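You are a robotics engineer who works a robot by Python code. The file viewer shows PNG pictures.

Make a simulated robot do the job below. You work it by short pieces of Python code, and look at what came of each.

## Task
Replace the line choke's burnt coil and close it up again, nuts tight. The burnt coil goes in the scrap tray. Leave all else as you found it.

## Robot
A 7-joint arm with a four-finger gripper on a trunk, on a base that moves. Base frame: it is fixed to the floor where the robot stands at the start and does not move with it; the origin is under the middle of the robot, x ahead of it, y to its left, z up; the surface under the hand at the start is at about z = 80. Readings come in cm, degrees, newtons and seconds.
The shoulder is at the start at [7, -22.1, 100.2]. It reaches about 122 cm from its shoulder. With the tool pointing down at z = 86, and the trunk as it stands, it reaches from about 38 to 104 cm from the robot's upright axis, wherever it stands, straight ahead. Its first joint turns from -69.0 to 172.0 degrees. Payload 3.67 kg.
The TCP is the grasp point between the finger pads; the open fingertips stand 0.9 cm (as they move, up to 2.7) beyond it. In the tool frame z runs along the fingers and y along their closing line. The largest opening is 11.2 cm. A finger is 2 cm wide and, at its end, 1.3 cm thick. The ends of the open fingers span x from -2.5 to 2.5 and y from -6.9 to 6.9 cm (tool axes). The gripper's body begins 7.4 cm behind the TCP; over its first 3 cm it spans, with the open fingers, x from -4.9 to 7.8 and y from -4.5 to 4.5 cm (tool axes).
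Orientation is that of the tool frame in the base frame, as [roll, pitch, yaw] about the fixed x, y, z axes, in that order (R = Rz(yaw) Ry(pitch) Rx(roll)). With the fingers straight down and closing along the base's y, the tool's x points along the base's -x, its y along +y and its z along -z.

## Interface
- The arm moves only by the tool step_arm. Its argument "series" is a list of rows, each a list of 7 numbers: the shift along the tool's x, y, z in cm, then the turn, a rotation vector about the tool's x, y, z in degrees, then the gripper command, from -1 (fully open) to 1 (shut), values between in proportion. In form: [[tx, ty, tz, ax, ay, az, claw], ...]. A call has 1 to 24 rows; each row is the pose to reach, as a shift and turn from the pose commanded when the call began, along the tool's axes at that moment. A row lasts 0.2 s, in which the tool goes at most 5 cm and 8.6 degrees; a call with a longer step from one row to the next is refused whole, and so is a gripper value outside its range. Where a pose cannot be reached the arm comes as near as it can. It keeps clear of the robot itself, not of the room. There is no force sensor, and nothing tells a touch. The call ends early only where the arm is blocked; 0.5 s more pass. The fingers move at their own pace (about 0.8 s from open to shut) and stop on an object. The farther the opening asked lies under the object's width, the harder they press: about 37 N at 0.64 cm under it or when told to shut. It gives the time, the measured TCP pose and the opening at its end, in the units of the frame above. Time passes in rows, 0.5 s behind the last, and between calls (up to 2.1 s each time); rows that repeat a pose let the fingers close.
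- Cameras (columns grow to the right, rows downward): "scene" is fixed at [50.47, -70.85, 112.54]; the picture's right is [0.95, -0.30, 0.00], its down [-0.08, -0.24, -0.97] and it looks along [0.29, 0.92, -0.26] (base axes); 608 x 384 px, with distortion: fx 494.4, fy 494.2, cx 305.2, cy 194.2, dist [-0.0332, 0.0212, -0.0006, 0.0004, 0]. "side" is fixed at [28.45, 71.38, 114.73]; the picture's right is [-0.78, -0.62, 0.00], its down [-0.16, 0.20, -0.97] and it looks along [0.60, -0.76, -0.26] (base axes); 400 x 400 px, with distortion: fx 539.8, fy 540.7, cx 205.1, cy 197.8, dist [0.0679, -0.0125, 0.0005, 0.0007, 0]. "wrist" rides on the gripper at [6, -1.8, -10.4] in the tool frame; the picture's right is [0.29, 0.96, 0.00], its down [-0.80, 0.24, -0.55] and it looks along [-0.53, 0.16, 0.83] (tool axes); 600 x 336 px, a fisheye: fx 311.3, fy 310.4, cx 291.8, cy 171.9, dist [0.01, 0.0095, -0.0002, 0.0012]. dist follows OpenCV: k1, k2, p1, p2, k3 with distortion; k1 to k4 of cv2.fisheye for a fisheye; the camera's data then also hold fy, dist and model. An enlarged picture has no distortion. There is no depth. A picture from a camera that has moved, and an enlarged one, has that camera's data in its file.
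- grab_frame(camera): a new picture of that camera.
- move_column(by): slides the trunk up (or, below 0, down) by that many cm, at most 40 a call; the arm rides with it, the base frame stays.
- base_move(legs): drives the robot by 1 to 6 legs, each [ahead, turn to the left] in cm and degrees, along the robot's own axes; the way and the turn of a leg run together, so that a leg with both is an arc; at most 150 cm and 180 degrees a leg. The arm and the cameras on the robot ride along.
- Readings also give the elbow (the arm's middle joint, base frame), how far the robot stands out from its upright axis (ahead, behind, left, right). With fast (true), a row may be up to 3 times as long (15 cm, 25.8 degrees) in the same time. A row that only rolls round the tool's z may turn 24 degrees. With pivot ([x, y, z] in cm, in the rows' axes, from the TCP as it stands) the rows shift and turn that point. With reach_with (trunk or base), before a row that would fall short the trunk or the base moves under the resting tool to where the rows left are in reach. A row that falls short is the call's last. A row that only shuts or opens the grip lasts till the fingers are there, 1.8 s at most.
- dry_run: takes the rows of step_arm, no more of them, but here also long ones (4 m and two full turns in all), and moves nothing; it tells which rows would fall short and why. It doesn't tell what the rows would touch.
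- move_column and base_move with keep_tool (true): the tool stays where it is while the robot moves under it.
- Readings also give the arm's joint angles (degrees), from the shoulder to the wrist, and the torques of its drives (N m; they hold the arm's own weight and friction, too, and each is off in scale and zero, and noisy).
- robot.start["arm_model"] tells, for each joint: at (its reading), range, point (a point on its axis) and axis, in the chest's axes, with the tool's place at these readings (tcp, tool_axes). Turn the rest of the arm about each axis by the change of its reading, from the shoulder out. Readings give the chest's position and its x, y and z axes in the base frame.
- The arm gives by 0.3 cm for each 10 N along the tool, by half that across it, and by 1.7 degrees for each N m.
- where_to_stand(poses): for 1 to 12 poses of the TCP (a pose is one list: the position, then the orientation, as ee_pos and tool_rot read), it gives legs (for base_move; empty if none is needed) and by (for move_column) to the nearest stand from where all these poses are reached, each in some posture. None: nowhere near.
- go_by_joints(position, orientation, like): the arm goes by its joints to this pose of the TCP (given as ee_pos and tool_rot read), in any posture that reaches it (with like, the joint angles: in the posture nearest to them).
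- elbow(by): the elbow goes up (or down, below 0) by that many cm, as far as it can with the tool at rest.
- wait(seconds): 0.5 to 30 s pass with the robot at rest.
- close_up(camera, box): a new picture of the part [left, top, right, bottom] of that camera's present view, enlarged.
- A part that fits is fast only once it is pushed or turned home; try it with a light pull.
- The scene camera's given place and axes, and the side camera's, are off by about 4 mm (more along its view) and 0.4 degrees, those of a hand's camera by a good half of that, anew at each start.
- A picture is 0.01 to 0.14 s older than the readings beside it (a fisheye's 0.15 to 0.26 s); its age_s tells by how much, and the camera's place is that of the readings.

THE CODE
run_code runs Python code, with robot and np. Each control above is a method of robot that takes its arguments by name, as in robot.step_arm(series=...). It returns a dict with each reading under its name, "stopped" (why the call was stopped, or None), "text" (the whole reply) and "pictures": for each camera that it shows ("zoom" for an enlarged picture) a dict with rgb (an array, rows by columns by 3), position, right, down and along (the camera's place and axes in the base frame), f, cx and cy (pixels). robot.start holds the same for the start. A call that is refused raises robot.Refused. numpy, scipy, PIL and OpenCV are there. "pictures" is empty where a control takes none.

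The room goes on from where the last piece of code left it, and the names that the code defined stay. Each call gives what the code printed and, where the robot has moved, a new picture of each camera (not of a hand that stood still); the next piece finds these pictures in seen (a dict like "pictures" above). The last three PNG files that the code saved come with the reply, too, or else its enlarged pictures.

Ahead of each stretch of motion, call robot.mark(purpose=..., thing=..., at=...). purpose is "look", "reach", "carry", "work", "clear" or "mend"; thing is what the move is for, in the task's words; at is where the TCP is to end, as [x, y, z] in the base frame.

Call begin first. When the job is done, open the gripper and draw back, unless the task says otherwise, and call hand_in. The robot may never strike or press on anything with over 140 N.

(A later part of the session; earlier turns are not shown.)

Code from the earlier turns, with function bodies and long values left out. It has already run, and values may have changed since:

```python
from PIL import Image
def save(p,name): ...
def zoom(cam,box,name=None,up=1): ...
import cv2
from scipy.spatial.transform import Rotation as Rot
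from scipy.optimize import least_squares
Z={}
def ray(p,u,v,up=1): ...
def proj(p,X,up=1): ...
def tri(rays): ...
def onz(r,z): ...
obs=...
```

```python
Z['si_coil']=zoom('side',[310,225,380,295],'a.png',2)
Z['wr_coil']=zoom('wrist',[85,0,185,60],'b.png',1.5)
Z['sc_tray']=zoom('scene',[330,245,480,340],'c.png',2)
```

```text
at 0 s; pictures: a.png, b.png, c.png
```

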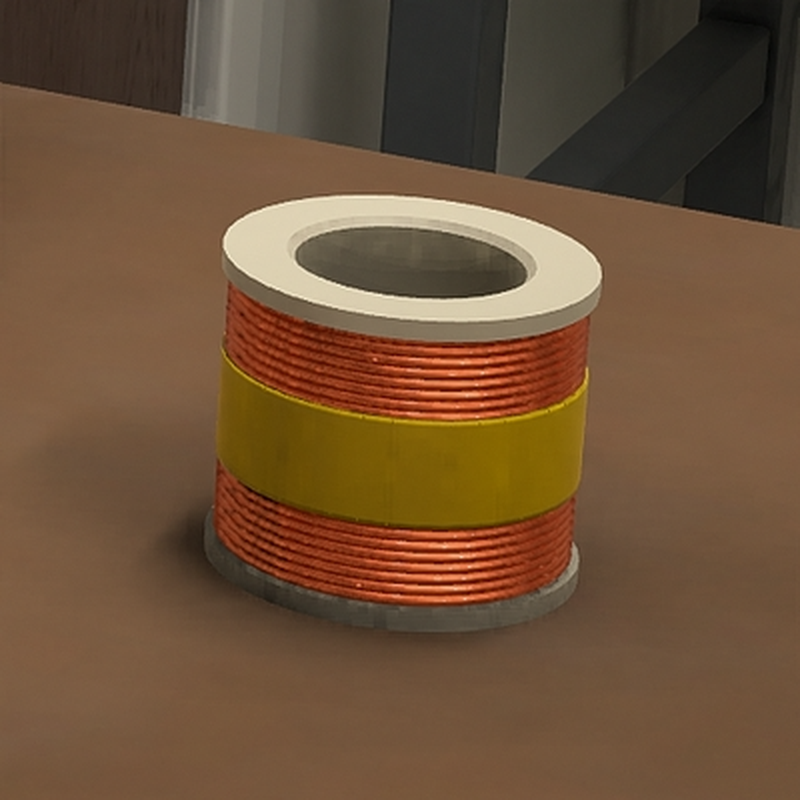

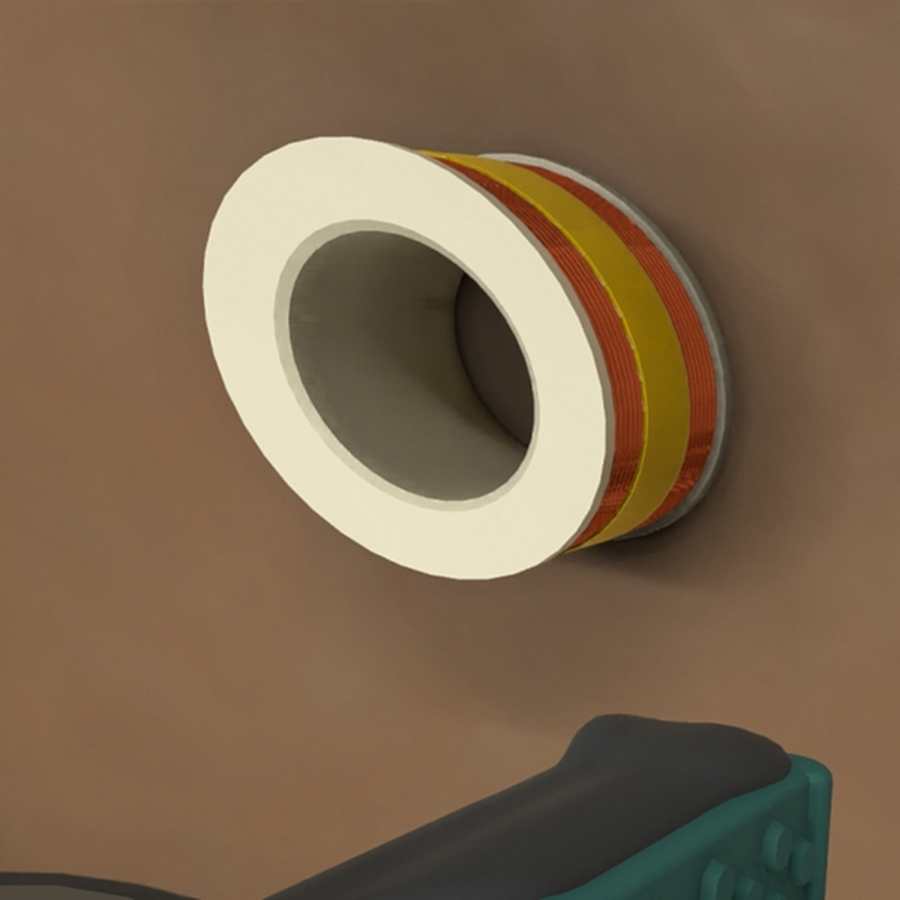

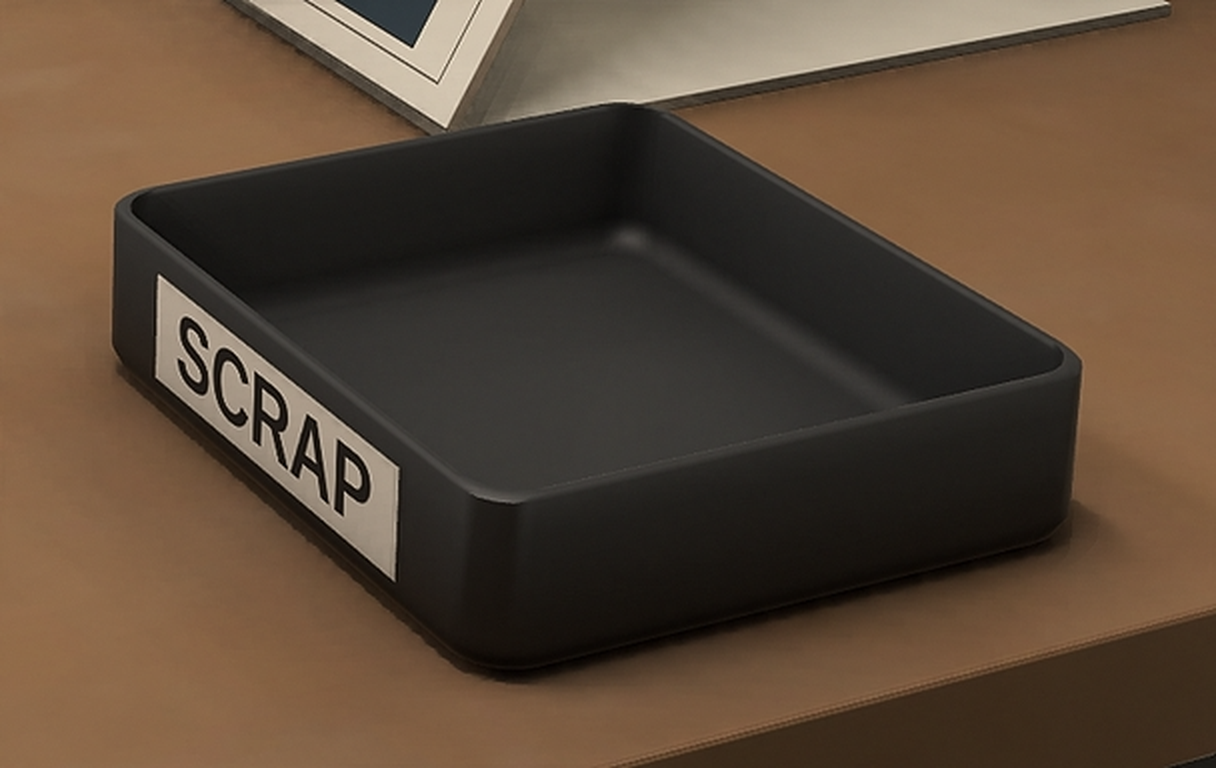

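```python
Z['wr_fl']=zoom('wrist',[40,45,190,195],'a.png',2)
Z['wr_fr']=zoom('wrist',[380,120,540,280],'b.png',2)
Z['si_base']=zoom('side',[80,205,250,375],'c.png',3)
print(robot.start['ee_pos'],robot.start['tool_rot'])
```

```text
[62.89, 8.85, 102.42] [-180.0, 0.0, -180.0]
at 0 s; pictures: a.png, b.png, c.png
```

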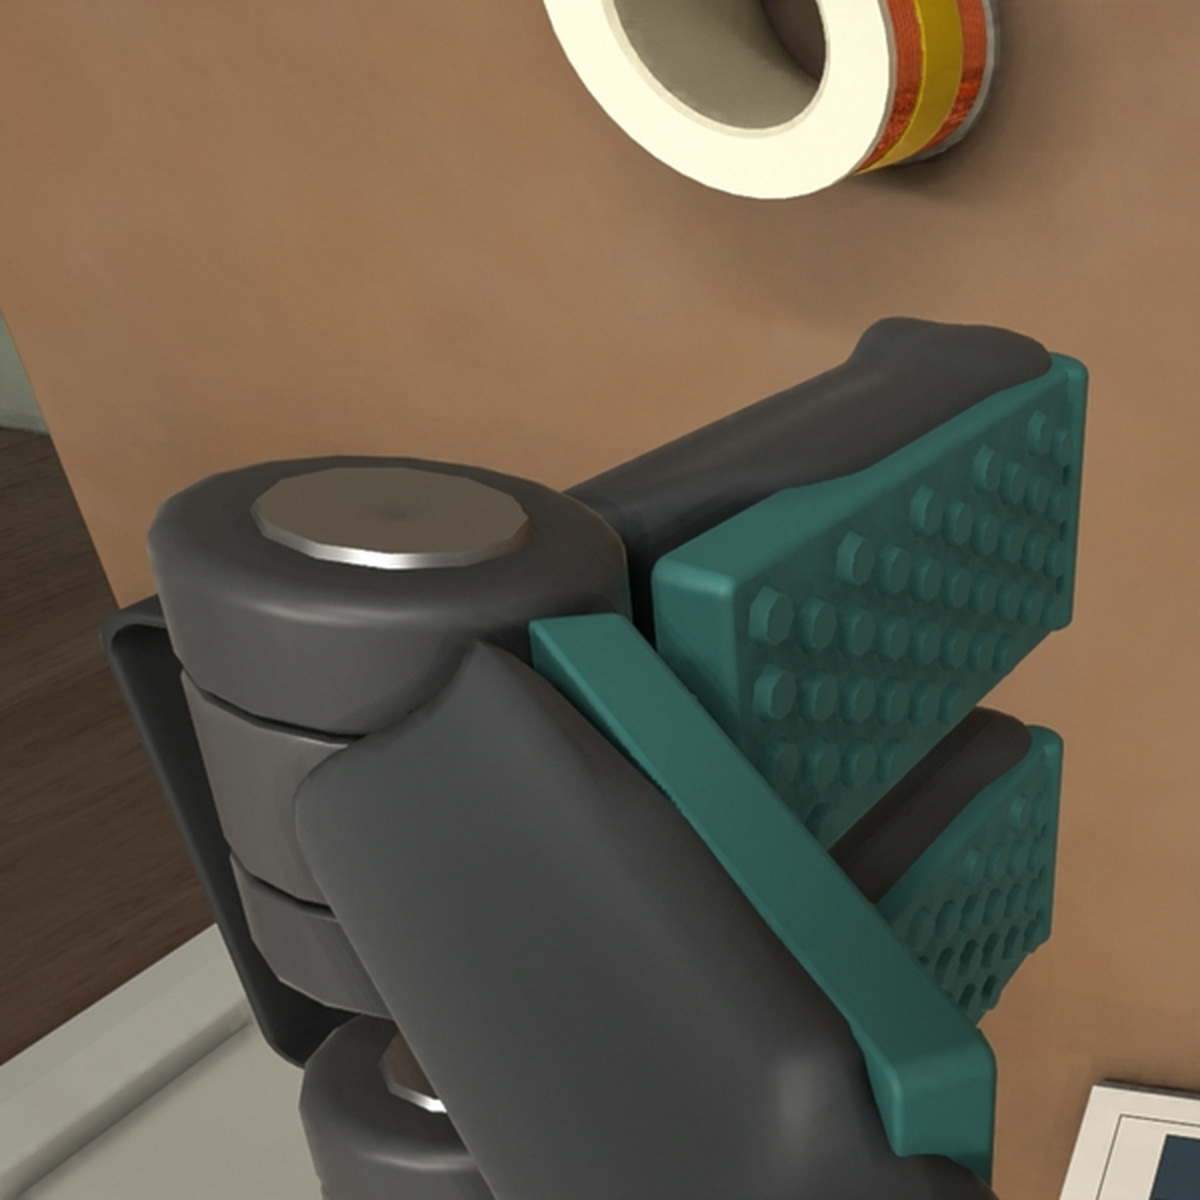

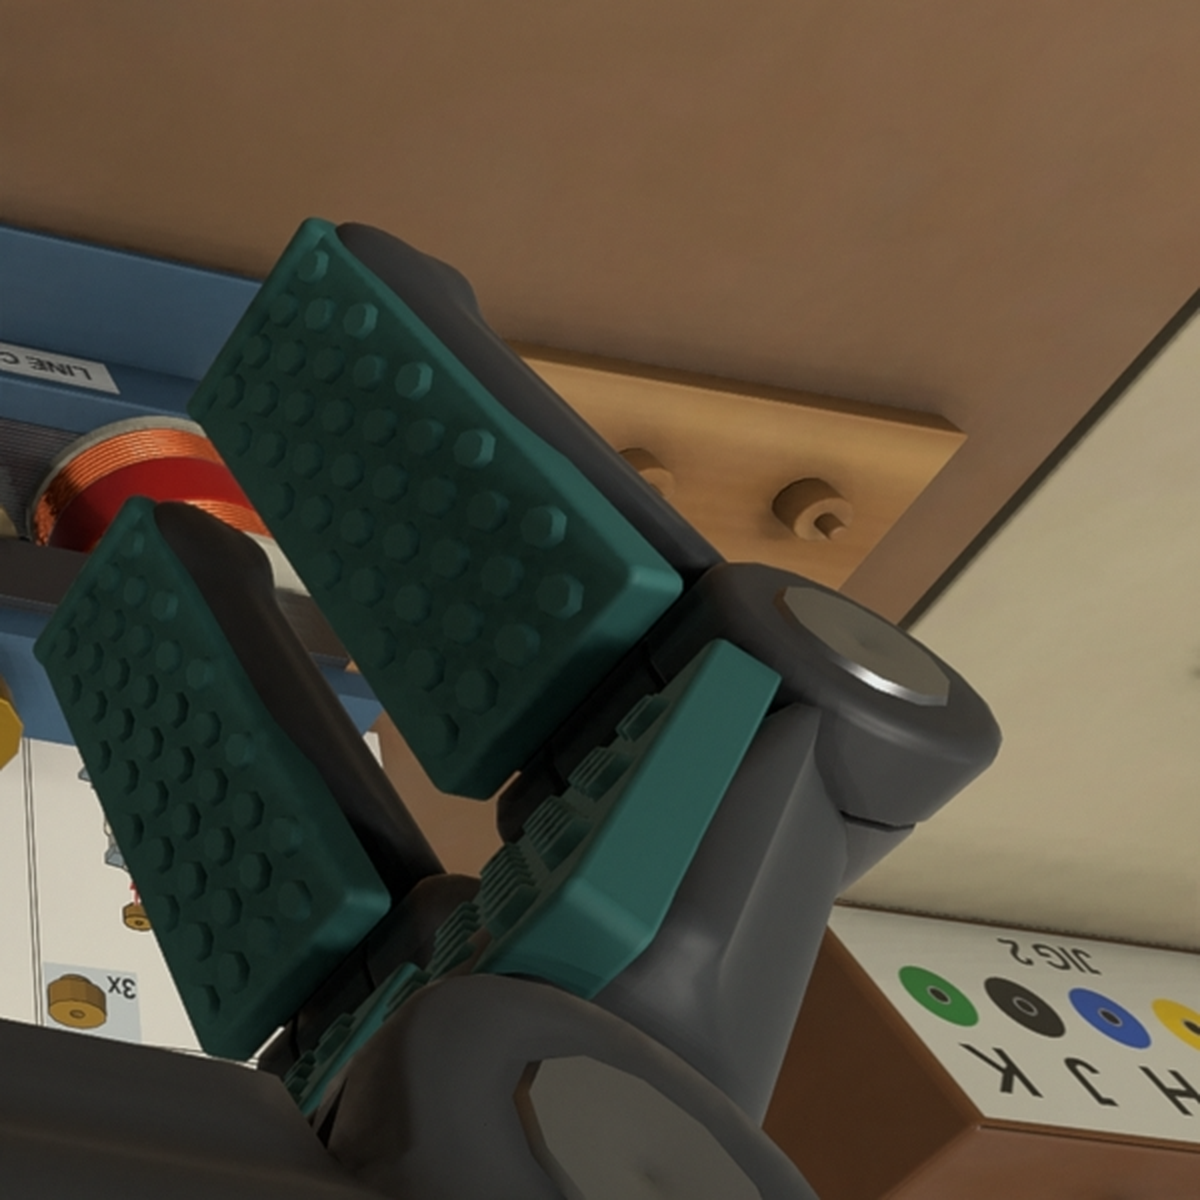

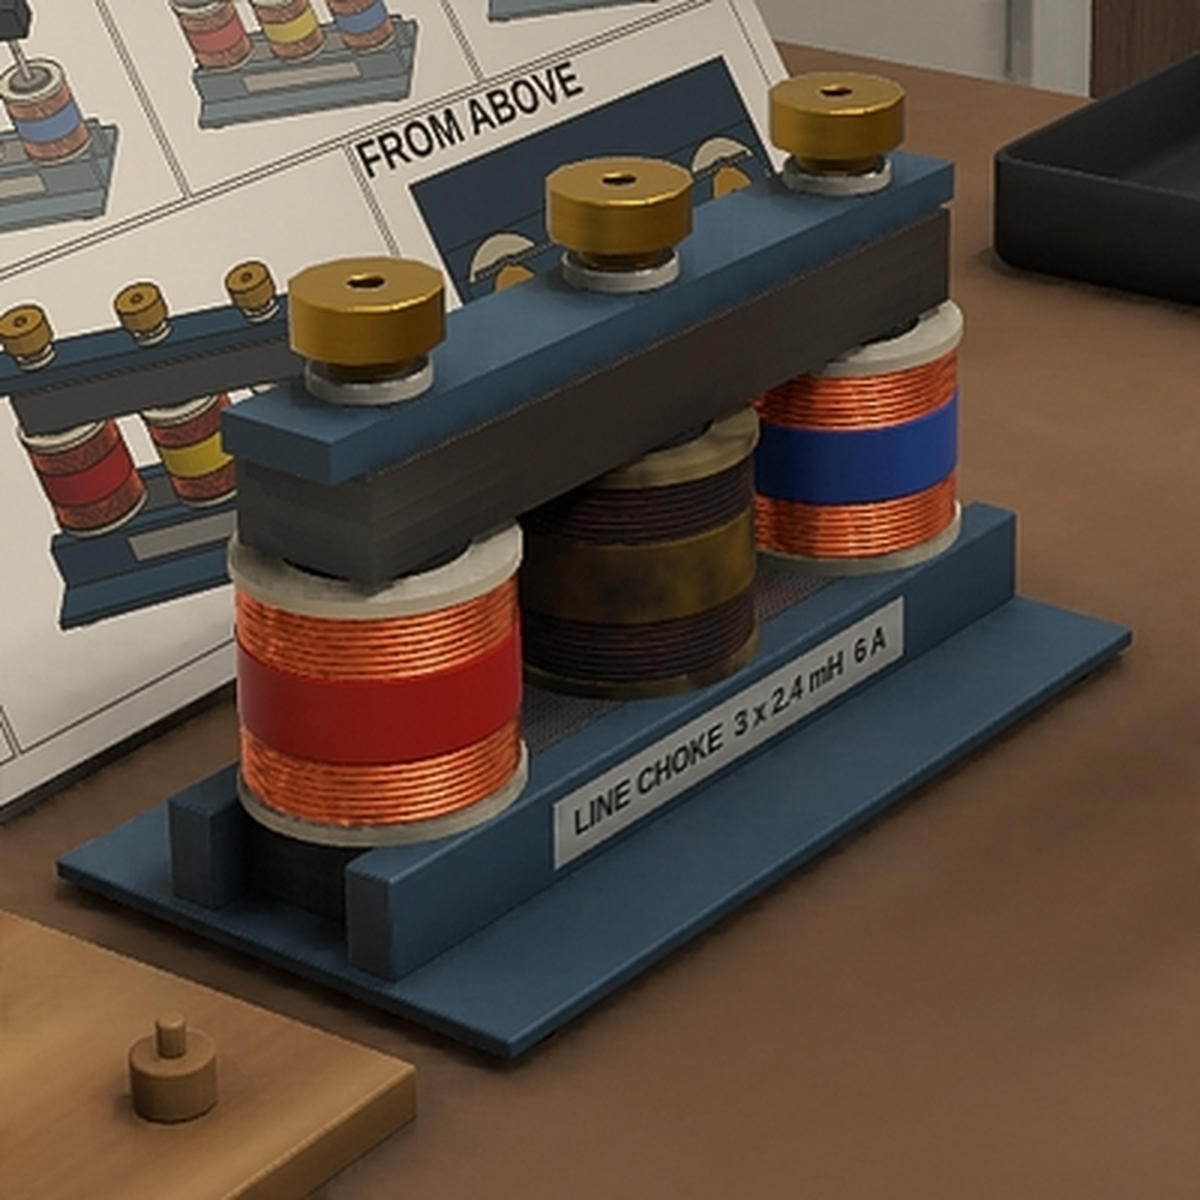

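```python
def RT(r): return Rot.from_euler('xyz',r['tool_rot'],degrees=True).as_matrix(), np.array(r['ee_pos'],float)
for k,p in Z.items():
    p['cam']={'sc':'scene','si':'side','wr':'wrist'}[k[:2]]; p['pose']=RT(robot.start)
def fixcam(p,CAL):
    c=CAL[p['cam']]; q=dict(p)
    A=np.stack([p['right'],p['down'],p['along']],1)
    U,_,Vt=np.linalg.svd(A); A=U@Vt
    q['position']=np.array(p['position'])+A@c[:3]
    A=A@Rot.from_rotvec(np.radians(c[3:])).as_matrix()
    q['right'],q['down'],q['along']=A.T
    return q
OBS=[]  # (pic,name,u,v,up,sigma px in upscaled)
for k,v in obs.items():
    for c,u,w,up in v: OBS.append((c,k,u,w,up,1.5))
OBS+= [('sc_peg','peg_f1',613,433,2,2),('sc_peg','peg_f2',501,344,2,2),('sc_peg','peg_f3',398,262,2,2),('sc_peg','peg_b3',745,226,2,2),
 ('si_peg','peg_f1',863,698,3,2),('si_peg','peg_f2',559,890,3,2),('si_peg','peg_f3',209,1115,3,2),('si_peg','peg_b1',560,580,3,2),('si_peg','peg_b2',249,758,3,2),
 ('wr_fr','peg_f3',836,533,2,3),
 ('sc_peg','brd_f1',497,626,2,2),('si_peg','brd_f1',1185,762,3,2),('sc_peg','brd_f3',173,336,2,2),('wr_fr','brd_f3',966,435,2,2),
 ('sc_peg','base_fR',499,692,2,2),('si_base','base_fR',510,1045,3,2),('si_base','base_fB',1131,631,3,2),('wr','base_fB',166,239,2,2),
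 ('sc_peg','rail_fR',715,521,2,2),('si_base','rail_fR',388,880,3,2),
 ('sc_coil','coil',551.5,186,2,2),('si_coil','coil',412,258,2,2),('wr_coil','coil',411,368,1.5,4),
 ('sc_g0','T:cap-',471,330,2,4),('sc_g0','T:cap-2',698,325,2,4),
 ('si_g0','T:cap+',515,580,3,2),('si_g0','T:cap+2',249,552,3,2),('si_g0','T:cap-',1134,450,3,2),('si_g0','T:cap-2',892,432,3,2),
 ('wr_fl','T:cap-',392,515,2,2),('wr_fr','T:cap+',862,645,2,2),
 ('si_g0','T:pcap+',738,158,3,2),('si_g0','T:pcap-',991,131,3,2),('wr_fr','T:pcap+',645,1178,2,5),
 ('wr_fl','T:tip-0',1087,362,2,6),('wr_fl','T:tip-1',1073,627,2,6),('wr_fl','T:tip-2',1062,735,2,6),('wr_fl','T:tip-3',1052,937,2,6),
 ('wr_fr','T:tip+0',308,218,2,6),('wr_fr','T:tip+1',187,410,2,6),('wr_fr','T:tip+2',130,497,2,6),('wr_fr','T:tip+3',33,652,2,6),
 ('si_g0','T:tip-0',1048,896,3,4),('si_g0','T:tip-1',890,881,3,4),('si_g0','T:tip-2',812,868,3,4),('si_g0','T:tip-3',660,850,3,4),
 ('sc_g0','T:tip+0',379,588,2,4),
]
TP0=dict(ca=2.55,cb=6.5,cc=-3.8,pa=2.6,pb=2.2,pc=-8,ty=5.6,tz=0.9,tw=1.0,sp=1.5)
def toolpt(n,T):
    n=n[2:]
    if n.startswith('cap'):
        s=1 if n[3]=='+' else -1
        return np.array([T['ca']-(2*T['sp'] if n.endswith('2') else 0),s*T['cb'],T['cc']])
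    if n.startswith('pcap'):
        s=1 if n[4]=='+' else -1
        return np.array([T['pa'],s*T['pb'],T['pc']])
    if n.startswith('tip'):
        s=1 if n[3]=='+' else -1
        return np.array([[T['sp']+T['tw'],T['sp']-T['tw'],-T['sp']+T['tw'],-T['sp']-T['tw']][int(n[4])],s*T['ty'],T['tz']])
CAL={c:np.zeros(6) for c in ['scene','side','wrist']}
PTS={}
def BA(verbose=True,extra=None):
    global CAL,PTS,TP
    from collections import Counter
    cnt=Counter(o[1] for o in OBS)
    names=[n for n in cnt if not n.startswith('T:') and cnt[n]>1]
    x0=list(np.concatenate([CAL[c] for c in ['scene','side','wrist']]))
    for n in names:
        x0+=list(tri([ray(fixcam(Z[o[0]],CAL),o[2],o[3],o[4]) for o in OBS if o[1]==n])[0])
    tk=list(TP0); x0+=[TP0[k] for k in tk]
    use=[o for o in OBS if o[1] in names or o[1].startswith('T:')]
    def unpack(x):
        C={c:x[6*i:6*i+6] for i,c in enumerate(['scene','side','wrist'])}
        P={n:x[18+3*i:21+3*i] for i,n in enumerate(names)}
        T=dict(zip(tk,x[18+3*len(names):])); return C,P,T
    def f(x,raw=False):
        C,P,T=unpack(x); res=[]; cache={}
        for c,n,u,v,up,s in use:
            if c not in cache: cache[c]=fixcam(Z[c],C)
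            q=cache[c]
            X=P[n] if n in P else q['pose'][0]@toolpt(n,T)+q['pose'][1]
            dist=abs((X-q['position'])@q['along'])
            sg=np.hypot(s,(0.012 if q['cam']!='wrist' and n in P or q['cam']=='wrist' and n not in P else 0.03)/dist*q['f']*up)
            e=proj(q,X,up)[0]-[u,v]
            res.append(e*dist/q['f']/up if raw else e/sg)
        if raw: return np.array(res)
        res=list(np.ravel(res))
        for c,s in (('scene',1),('side',1),('wrist',.55)):
            res+=list(C[c]/(s*np.array([.3,.3,.5,.3,.3,.3])))
        res+=[(T['ty']-5.6)/.06,(T['tz']-.9)/.06,(T['sp']-1.5)/.03,(T['tw']-1)/.05]
        if extra: res+=extra(C,P,T)
        return np.array(res)
    s=least_squares(f,np.array(x0),loss='soft_l1',f_scale=2)
    CAL,PTS,TP=unpack(s.x)
    cov=np.linalg.inv(s.jac.T@s.jac); sd=np.sqrt(np.diag(cov))
    if verbose:
        print('cost',s.cost,len(use)); print(CAL); print({k:round(v,3) for k,v in TP.items()})
        for i,n in enumerate(names): print(n,PTS[n],sd[18+3*i:21+3*i])
        for o,e in zip(use,f(s.x,True)):
            if np.linalg.norm(e)>.05: print('  res',o[:2],e)
def ex(C,P,T):
    return [(P['nutB'][2]-P['nutR'][2])/.02,(P['nutM'][2]-P['nutR'][2])/.02,(P['bar_fB'][2]-P['bar_fR'][2])/.02,(P['peg_f1'][2]-P['peg_f3'][2])/.02,(P['bar_fB'][2]-P['bar_bB'][2])/.02]
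BA(extra=ex)
```

```text
cost 25.891782994339213 69
{'scene': array([-0.184,  0.243,  0.079, -0.045,  0.206,  0.332]), 'side': array([ 0.225, -0.172,  0.246,  0.046, -0.119, -0.245]), 'wrist': array([-0.09 , -0.178, -0.378, -0.088,  0.111,  0.158])}
{'ca': np.float64(2.617), 'cb': np.float64(6.901), 'cc': np.float64(-4.014), 'pa': np.float64(2.605), 'pb': np.float64(2.798), 'pc': np.float64(-7.808), 'ty': np.float64(5.632), 'tz': np.float64(0.897), 'tw': np.float64(1.002), 'sp': np.float64(1.508)}
nutB [75.629 13.371 92.066] [0.068 0.047 0.088]
nutM [75.206 20.375 92.063] [0.068 0.066 0.088]
nutR [74.796 27.382 92.063] [0.072 0.094 0.088]
bar_fB [74.51  10.878 90.146] [0.067 0.051 0.092]
bar_fR [73.354 29.654 90.138] [0.07  0.103 0.093]
bar_bB [77.047 11.09  90.15 ] [0.079 0.054 0.093]
yoke_fB_top [74.174 11.478 89.342] [0.065 0.046 0.093]
yoke_fB_bot [74.153 11.488 87.348] [0.067 0.049 0.099]
yoke_fR_top [73.092 29.021 89.33 ] [0.07  0.101 0.097]
yoke_fR_bot [73.088 29.079 87.303] [0.072 0.101 0.102]
peg_f1 [71.735 35.077 82.303] [0.078 0.126 0.121]
peg_f2 [71.226 40.051 82.317] [0.081 0.144 0.122]
peg_f3 [70.722 45.028 82.298] [0.082 0.163 0.122]
brd_f1 [69.486 31.869 80.783] [0.072 0.115 0.123]
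brd_f3 [67.851 47.668 80.78 ] [0.089 0.264 0.151]
base_fR [69.127 30.008 80.478] [0.072 0.111 0.123]
base_fB [70.291 10.109 80.487] [0.078 0.063 0.13 ]
rail_fR [71.978 29.953 82.504] [0.075 0.11  0.118]
coil [62.295 -8.025 84.47 ] [0.055 0.093 0.103]
  res ('wr', 'bar_fB') [ 0.089 -0.211]
  res ('wr', 'yoke_fB_bot') [-0.04 -0.04]
  res ('wr_fr', 'peg_f3') [0.064 0.051]
  res ('wr_fl', 'T:tip-1') [-0.026 -0.049]
  res ('si_g0', 'T:tip-1') [-0.014 -0.049]
at 0 s; pictures: none, as the robot has not moved
```

```python
OBS=[o for o in OBS if o[:2]!=('wr','bar_fB')]
BA(verbose=False,extra=ex)
for k in ['nutB','nutM','nutR']: print(k,PTS[k])
def Rdown(yaw): return Rot.from_euler('xyz',[180,0,yaw],degrees=True).as_matrix()
def claw(w): return float(np.clip(1-w/5.605,-1,1))
def tipz(w): return -7.81+np.sqrt(5.59**2-(w/2-1.51)**2)+4.91
CMD=dict(p=np.array([62.89,8.85,102.42]),yaw=180.0,w=11.21)
LOG=[]
def rows_of(states):
    R0=Rdown(CMD['yaw'])
    return [[*map(float,R0.T@(np.array(s[:3])-CMD['p'])),0.,0.,float(-(s[3]-CMD['yaw'])),claw(s[4])] for s in states]
def cur(): return np.array([*CMD['p'],CMD['yaw'],CMD['w']])
def show(r):
    R,p=RT(r); yaw=np.degrees(np.arctan2(R[1,0],R[0,0])); dy=(yaw-CMD['yaw']+180)%360-180
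    print(f"t={r['clock']:.1f} pos={p} err={p-CMD['p']} yaw={CMD['yaw']:.1f}{dy:+.2f} tilt={np.degrees(R[:2,2])} open={r['opening']} stop={r['stopped']}")
    print('   q',r['joint angles'],'tau',r['joint torques'],'chest',r['chest position'])
def run(states,**kw):
    global last
    states=[np.array(s,float) for s in states]
    r=robot.step_arm(series=rows_of(states),**kw)
    s=states[-1]; CMD.update(p=s[:3].copy(),yaw=float(s[3]),w=float(s[4])); last=r
    LOG.append((cur(),r)); show(r)
    if r['stopped']: print(r['text'])
    return r
def path(wps,v=3.5,om=8.0,rad=2.0,nmin=2,n=None,ease=True):
    # smooth path from the present command through waypoints [x,y,z,yaw,w]; rounded corners, eased ends
    P=[cur()]+[np.array(w,float) for w in wps]
    L=lambda d: max(np.linalg.norm(d[:3]),abs(d[3])*v/om,1e-6)
    pts=[P[0]]
    for i in range(1,len(P)-1):
        a,b=P[i-1]-P[i],P[i+1]-P[i]
        A=P[i]+a*min(rad/L(a),.5); B=P[i]+b*min(rad/L(b),.5)
        for t in np.linspace(0,1,12): pts.append((1-t)**2*A+2*t*(1-t)*P[i]+t*t*B)
    pts.append(P[-1]); pts=np.array(pts)
    s=np.r_[0,np.cumsum([L(d) for d in np.diff(pts,axis=0)])]
    if n is None: n=max(nmin,int(np.ceil(s[-1]/v+(2 if ease else 0))))
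    wt=np.ones(n)
    if ease:
        for i,f in enumerate([.35,.75]):
            if i<n/2: wt[i]=min(wt[i],f)
        for i,f in enumerate([.25,.65]):
            if i<n/2: wt[-1-i]=min(wt[-1-i],f)
    u=np.cumsum(wt)/wt.sum()*s[-1]
    return np.stack([np.interp(u,s,pts[:,k]) for k in range(5)],1)
st=path([[*PTS['nutB'][:2],97.0,65,4.4]])
print(len(st)); d=robot.dry_run(series=rows_of(st)); print(d)
```

```text
nutB [75.622 13.379 92.059]
nutM [75.201 20.385 92.056]
nutR [74.79  27.398 92.056]
17
{'stopped': None, 'text': 'every row is in reach', 'every row is in reach': '', 'pictures': {}}
at 0 s; pictures: scene, wrist, side
```

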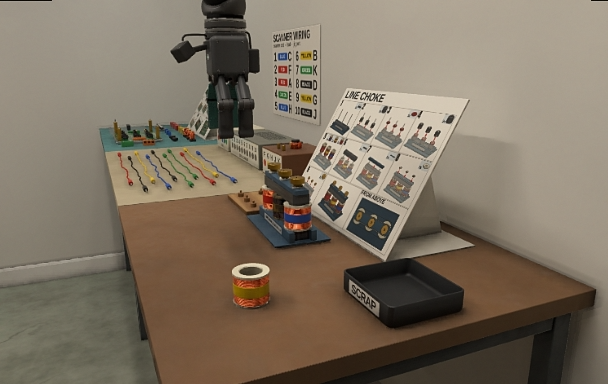

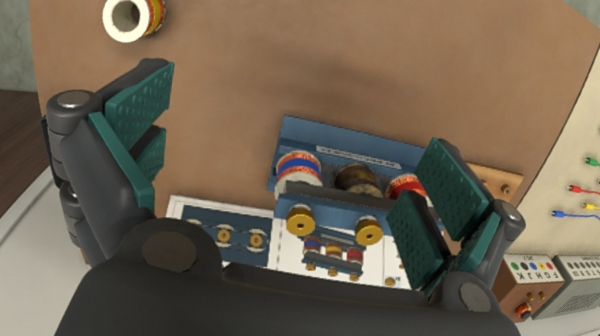

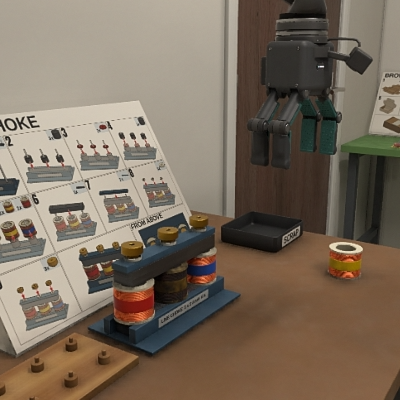

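```python
for k,c in (('sc_0','scene'),('si_0','side')):
    Z[k]=dict(robot.start['pictures'][c]); Z[k]['cam']=c
def R_(k,u,v,up=1): return ray(fixcam(Z[k],CAL),u,v,up)
print('placard top right',tri([R_('sc_0',469,98),R_('si_0',139,100.5)]))
print('placard bottom right',onz(R_('sc_0',384,262),80),' bottom left',onz(R_('si_0',16,358),80))
print('hand cam',tri([R_('sc_0',182,50),R_('si_0',358,58)]), tri([R_('sc_0',171,51),R_('si_0',372,57)]))
print('tray rim',[onz(R_('sc_tray',u,v,2),83) for u,v in [(115,200),(630,100),(1082,358),(485,503)]], onz(R_('sc_tray',505,675,2),80))
print('table',[onz(R_('sc_0',u,v),80) for u,v in [(117,207),(160,383),(595,290),(250,380)]])
Z['sc_h0']=zoom('scene',[150,0,300,95],'a.png',2)
```

```text
placard top right (array([101.119,  -0.393, 106.453]), [0.112, 0.112])
placard bottom right [86.109 -1.538 80.   ]  bottom left [81.48  40.097 80.   ]
hand cam (array([ 56.086,   7.247, 114.241]), [0.007, 0.007]) (array([ 54.475,   7.048, 114.225]), [0.122, 0.122])
tray rim [array([75.902, -8.771, 83.   ]), array([87.157, -7.491, 83.   ]), array([ 88.688, -19.852,  83.   ]), array([ 76.971, -21.259,  83.   ])] [ 77.411 -21.33   80.   ]
table [array([41.887, 47.799, 80.   ]), array([ 49.23 , -23.598,  80.   ]), array([110.602, -21.06 ,  80.   ]), array([ 58.327, -25.978,  80.   ])]
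at 0 s; pictures: a.png
```

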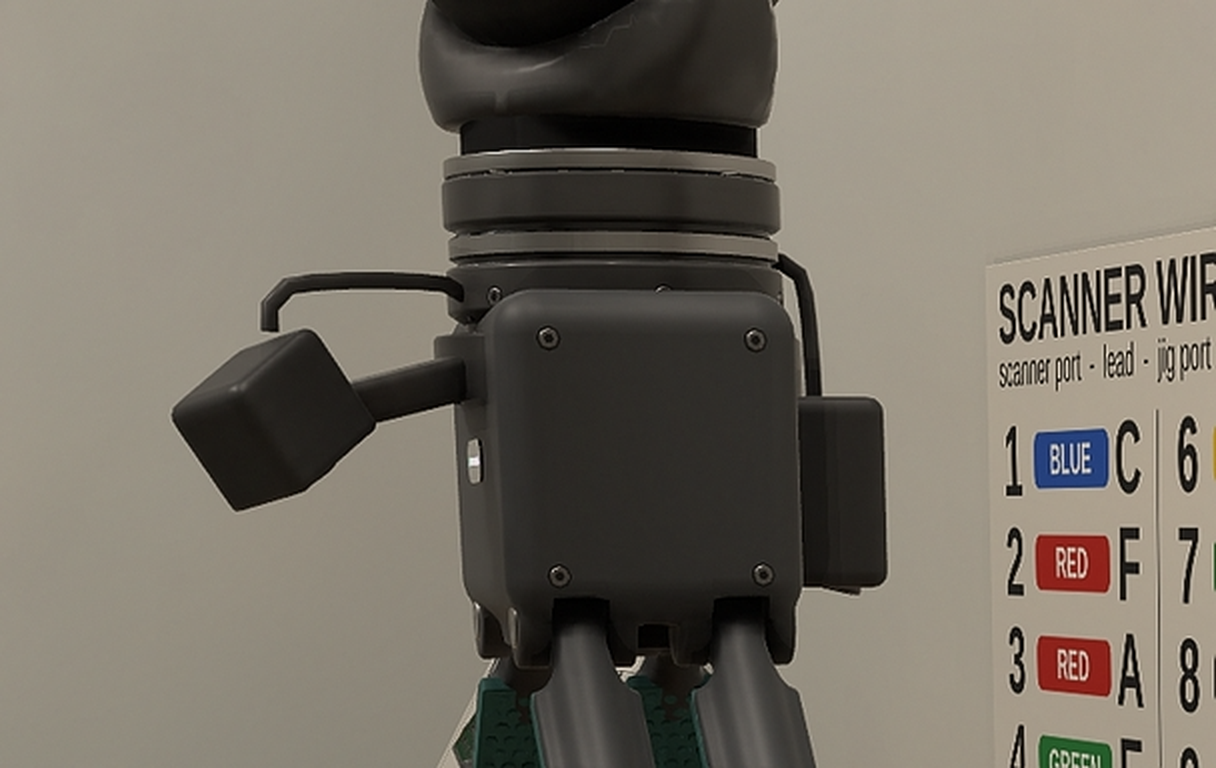

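```python
nB=PTS['nutB'].copy()
robot.mark(purpose='reach',thing='nut over the blue coil',at=[float(nB[0]),float(nB[1]),93.5])
r=run(path([[nB[0],nB[1],99.0,68,4.4],[nB[0],nB[1],96.5,60,4.4]],rad=3))
def snap(key,cam,box,name=None,up=1):
    p=zoom(cam,box,name,up); p['cam']=cam; p['pose']=RT(last); Z[key]=p; return p
def box_at(cam,X,half):
    p=robot.grab_frame(camera=cam)['pictures'][cam]
    u,v=proj(p,X)[0]; H,W=p['rgb'].shape[:2]
    hh=half*(H/W if cam=='scene' else 1)
    return [int(max(0,u-half)),int(max(0,v-hh)),int(min(W,u+half)),int(min(H,v+hh))]
snap('wr1','wrist',box_at('wrist',nB,70),'a.png',2)
snap('sc1','scene',box_at('scene',nB+[0,0,3.5],55),'b.png',2)
snap('si1','side',box_at('side',nB+[0,0,4],45),'c.png',3)
```

```text
t=3.9 pos=[75.81 13.38 96.45] err=[ 0.188  0.001 -0.05 ] yaw=60.0-0.10 tilt=[-0.1   -0.173] open=4.48 stop=None
   q [144.8, -13.0, 26.2, 83.2, -6.0, -60.2, 151.7] tau [37.63, 14.55, 0.47, -12.94, -0.38, 0.47, 0.61] chest [-0.04, 0.14, 100.32]
at 4 s; pictures: scene, wrist, side, a.png, b.png, c.png
```

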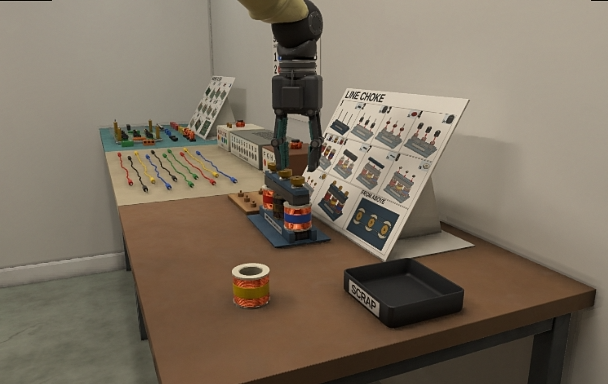

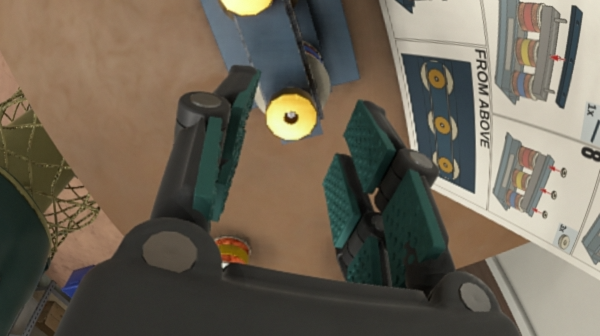

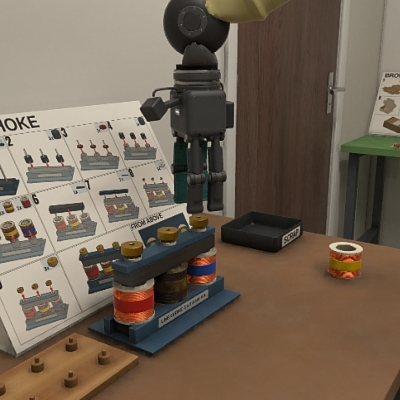

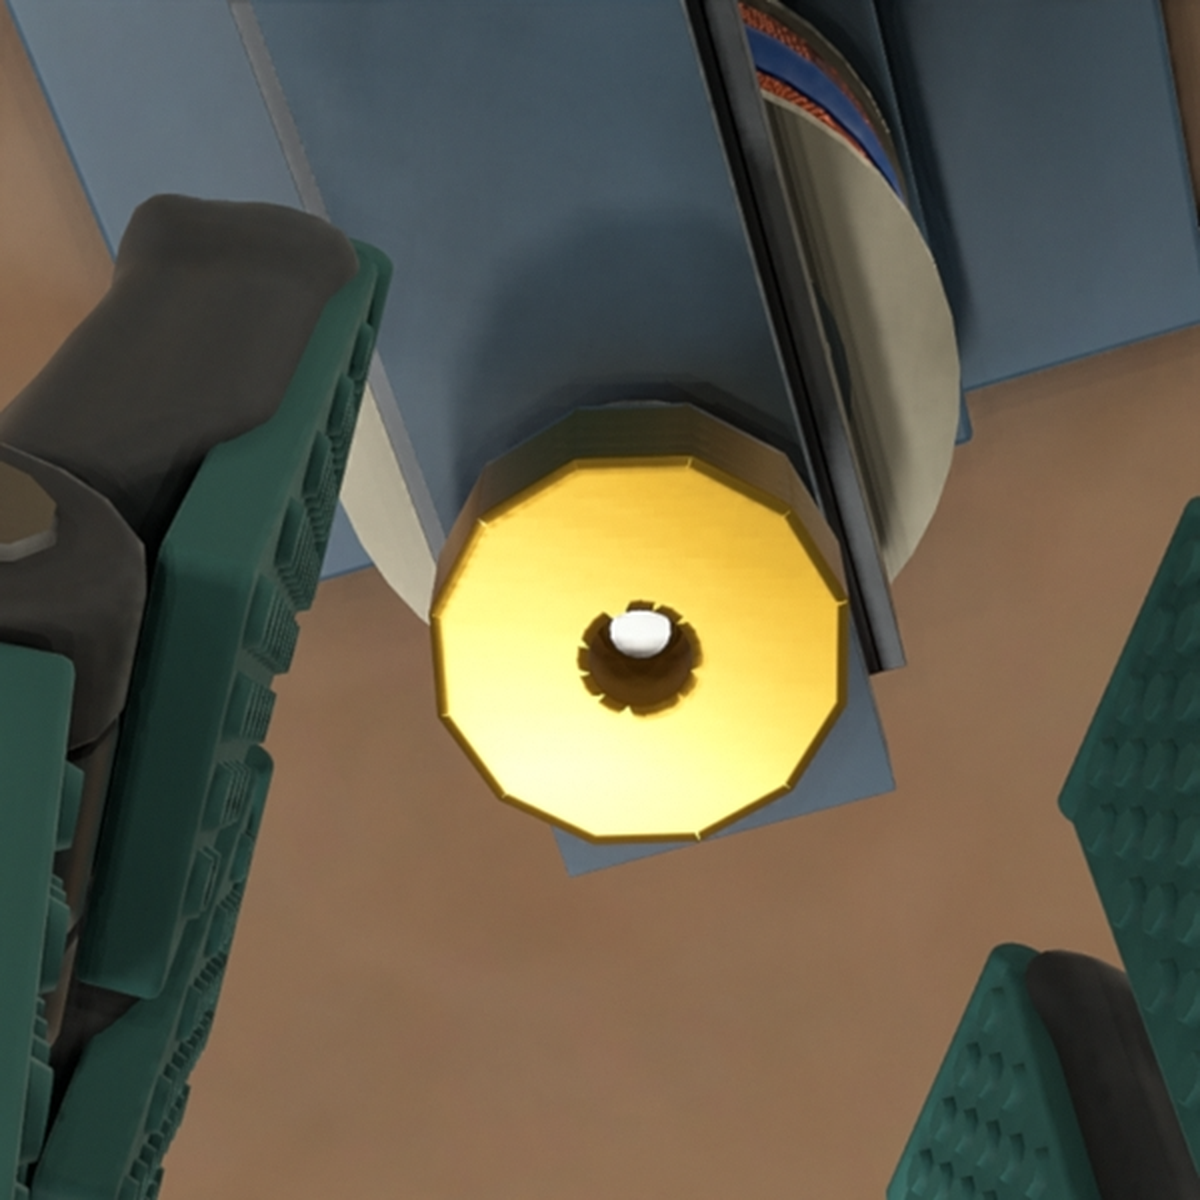

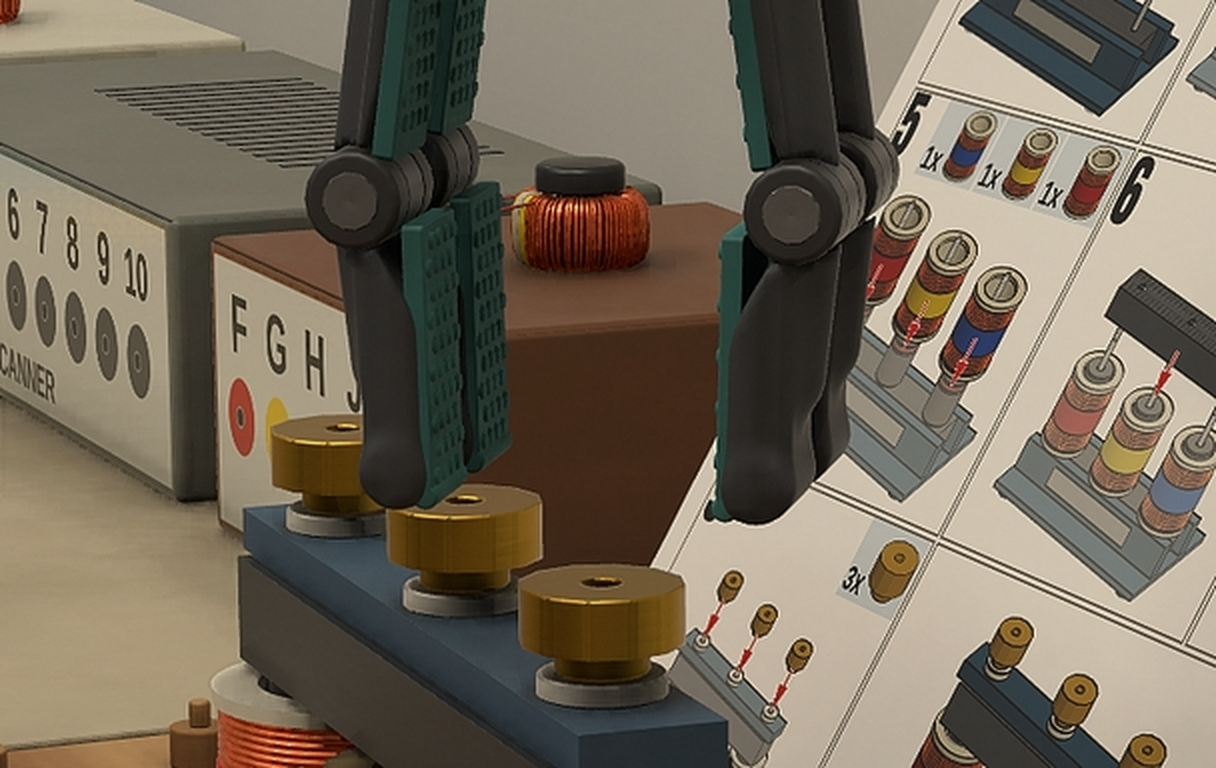

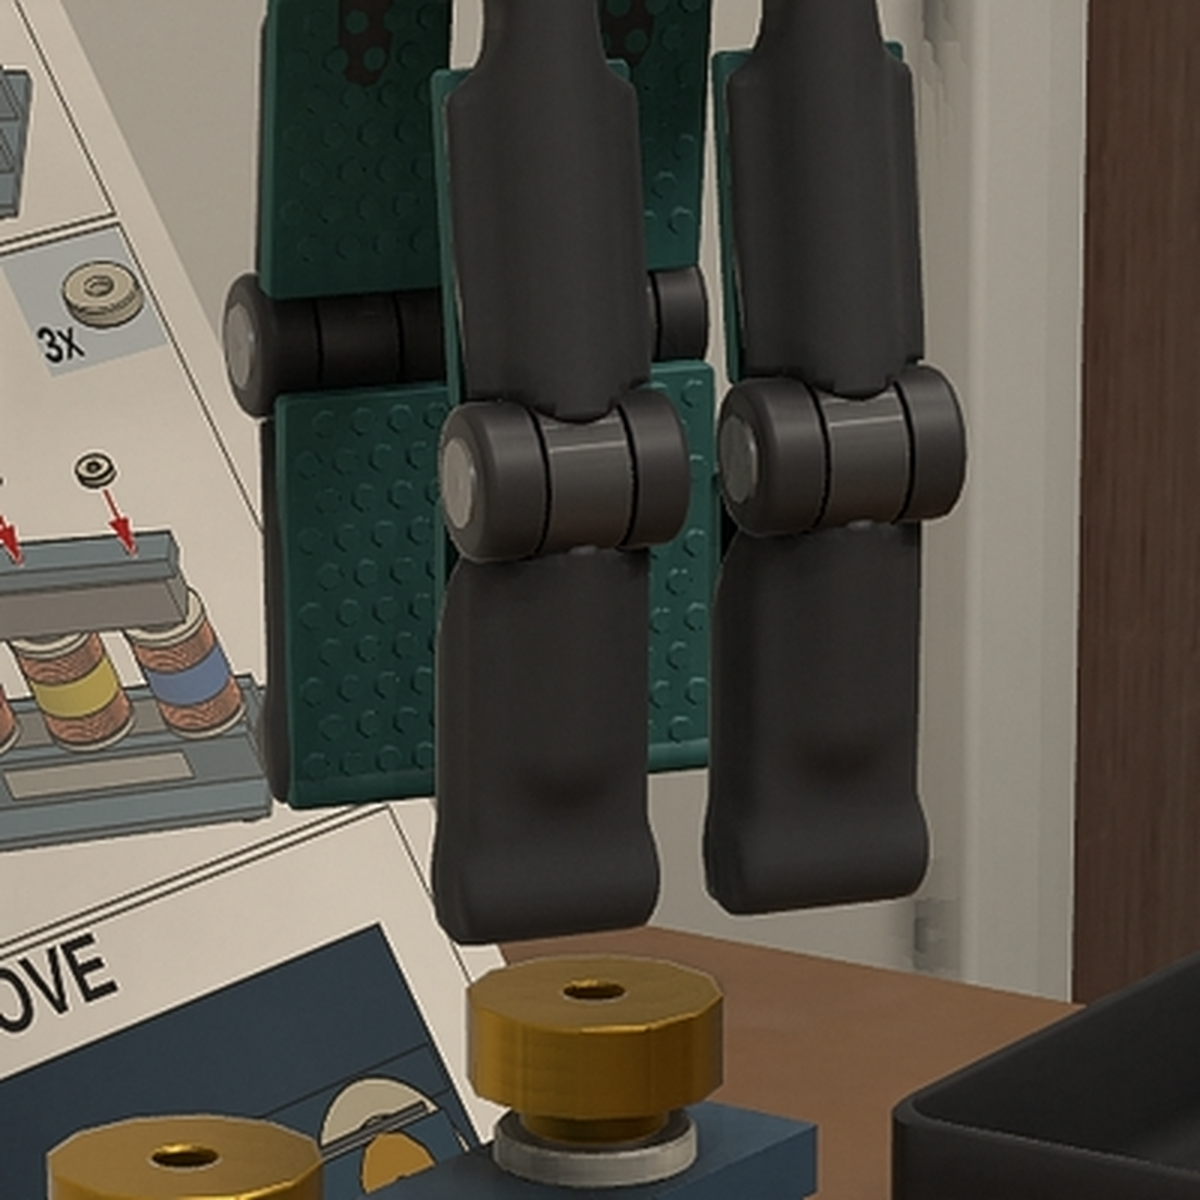

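```python
snap('wr1b','wrist',[190,0,370,100],'a.png',2)
snap('wr1c','wrist',[370,30,530,200],'b.png',2)
snap('sc1b','scene',[315,185,416,262],'c.png',2)
print(Z['wr1']['position'],Z['wr1']['pose'][0].T@(Z['wr1']['position']-Z['wr1']['pose'][1]), Z['wr']['pose'][0].T@(Z['wr']['position']-Z['wr']['pose'][1]))
for k in ['wr','wr1','wr1b']:
    print(Z[k]['pose'][0].T@np.stack([Z[k]['right'],Z[k]['down'],Z[k]['along']],1))
```

```text
[ 77.3   19.63 106.83] [  6.118  -1.845 -10.401] [  5.96  -1.85 -10.41]
[[ 0.288 -0.797 -0.531]
 [ 0.958  0.24   0.158]
 [ 0.002 -0.554  0.833]]
[[ 0.288 -0.796 -0.532]
 [ 0.958  0.238  0.162]
 [-0.002 -0.556  0.831]]
[[ 0.288 -0.796 -0.532]
 [ 0.958  0.238  0.162]
 [-0.002 -0.556  0.831]]
at 4 s; pictures: a.png, b.png, c.png
```

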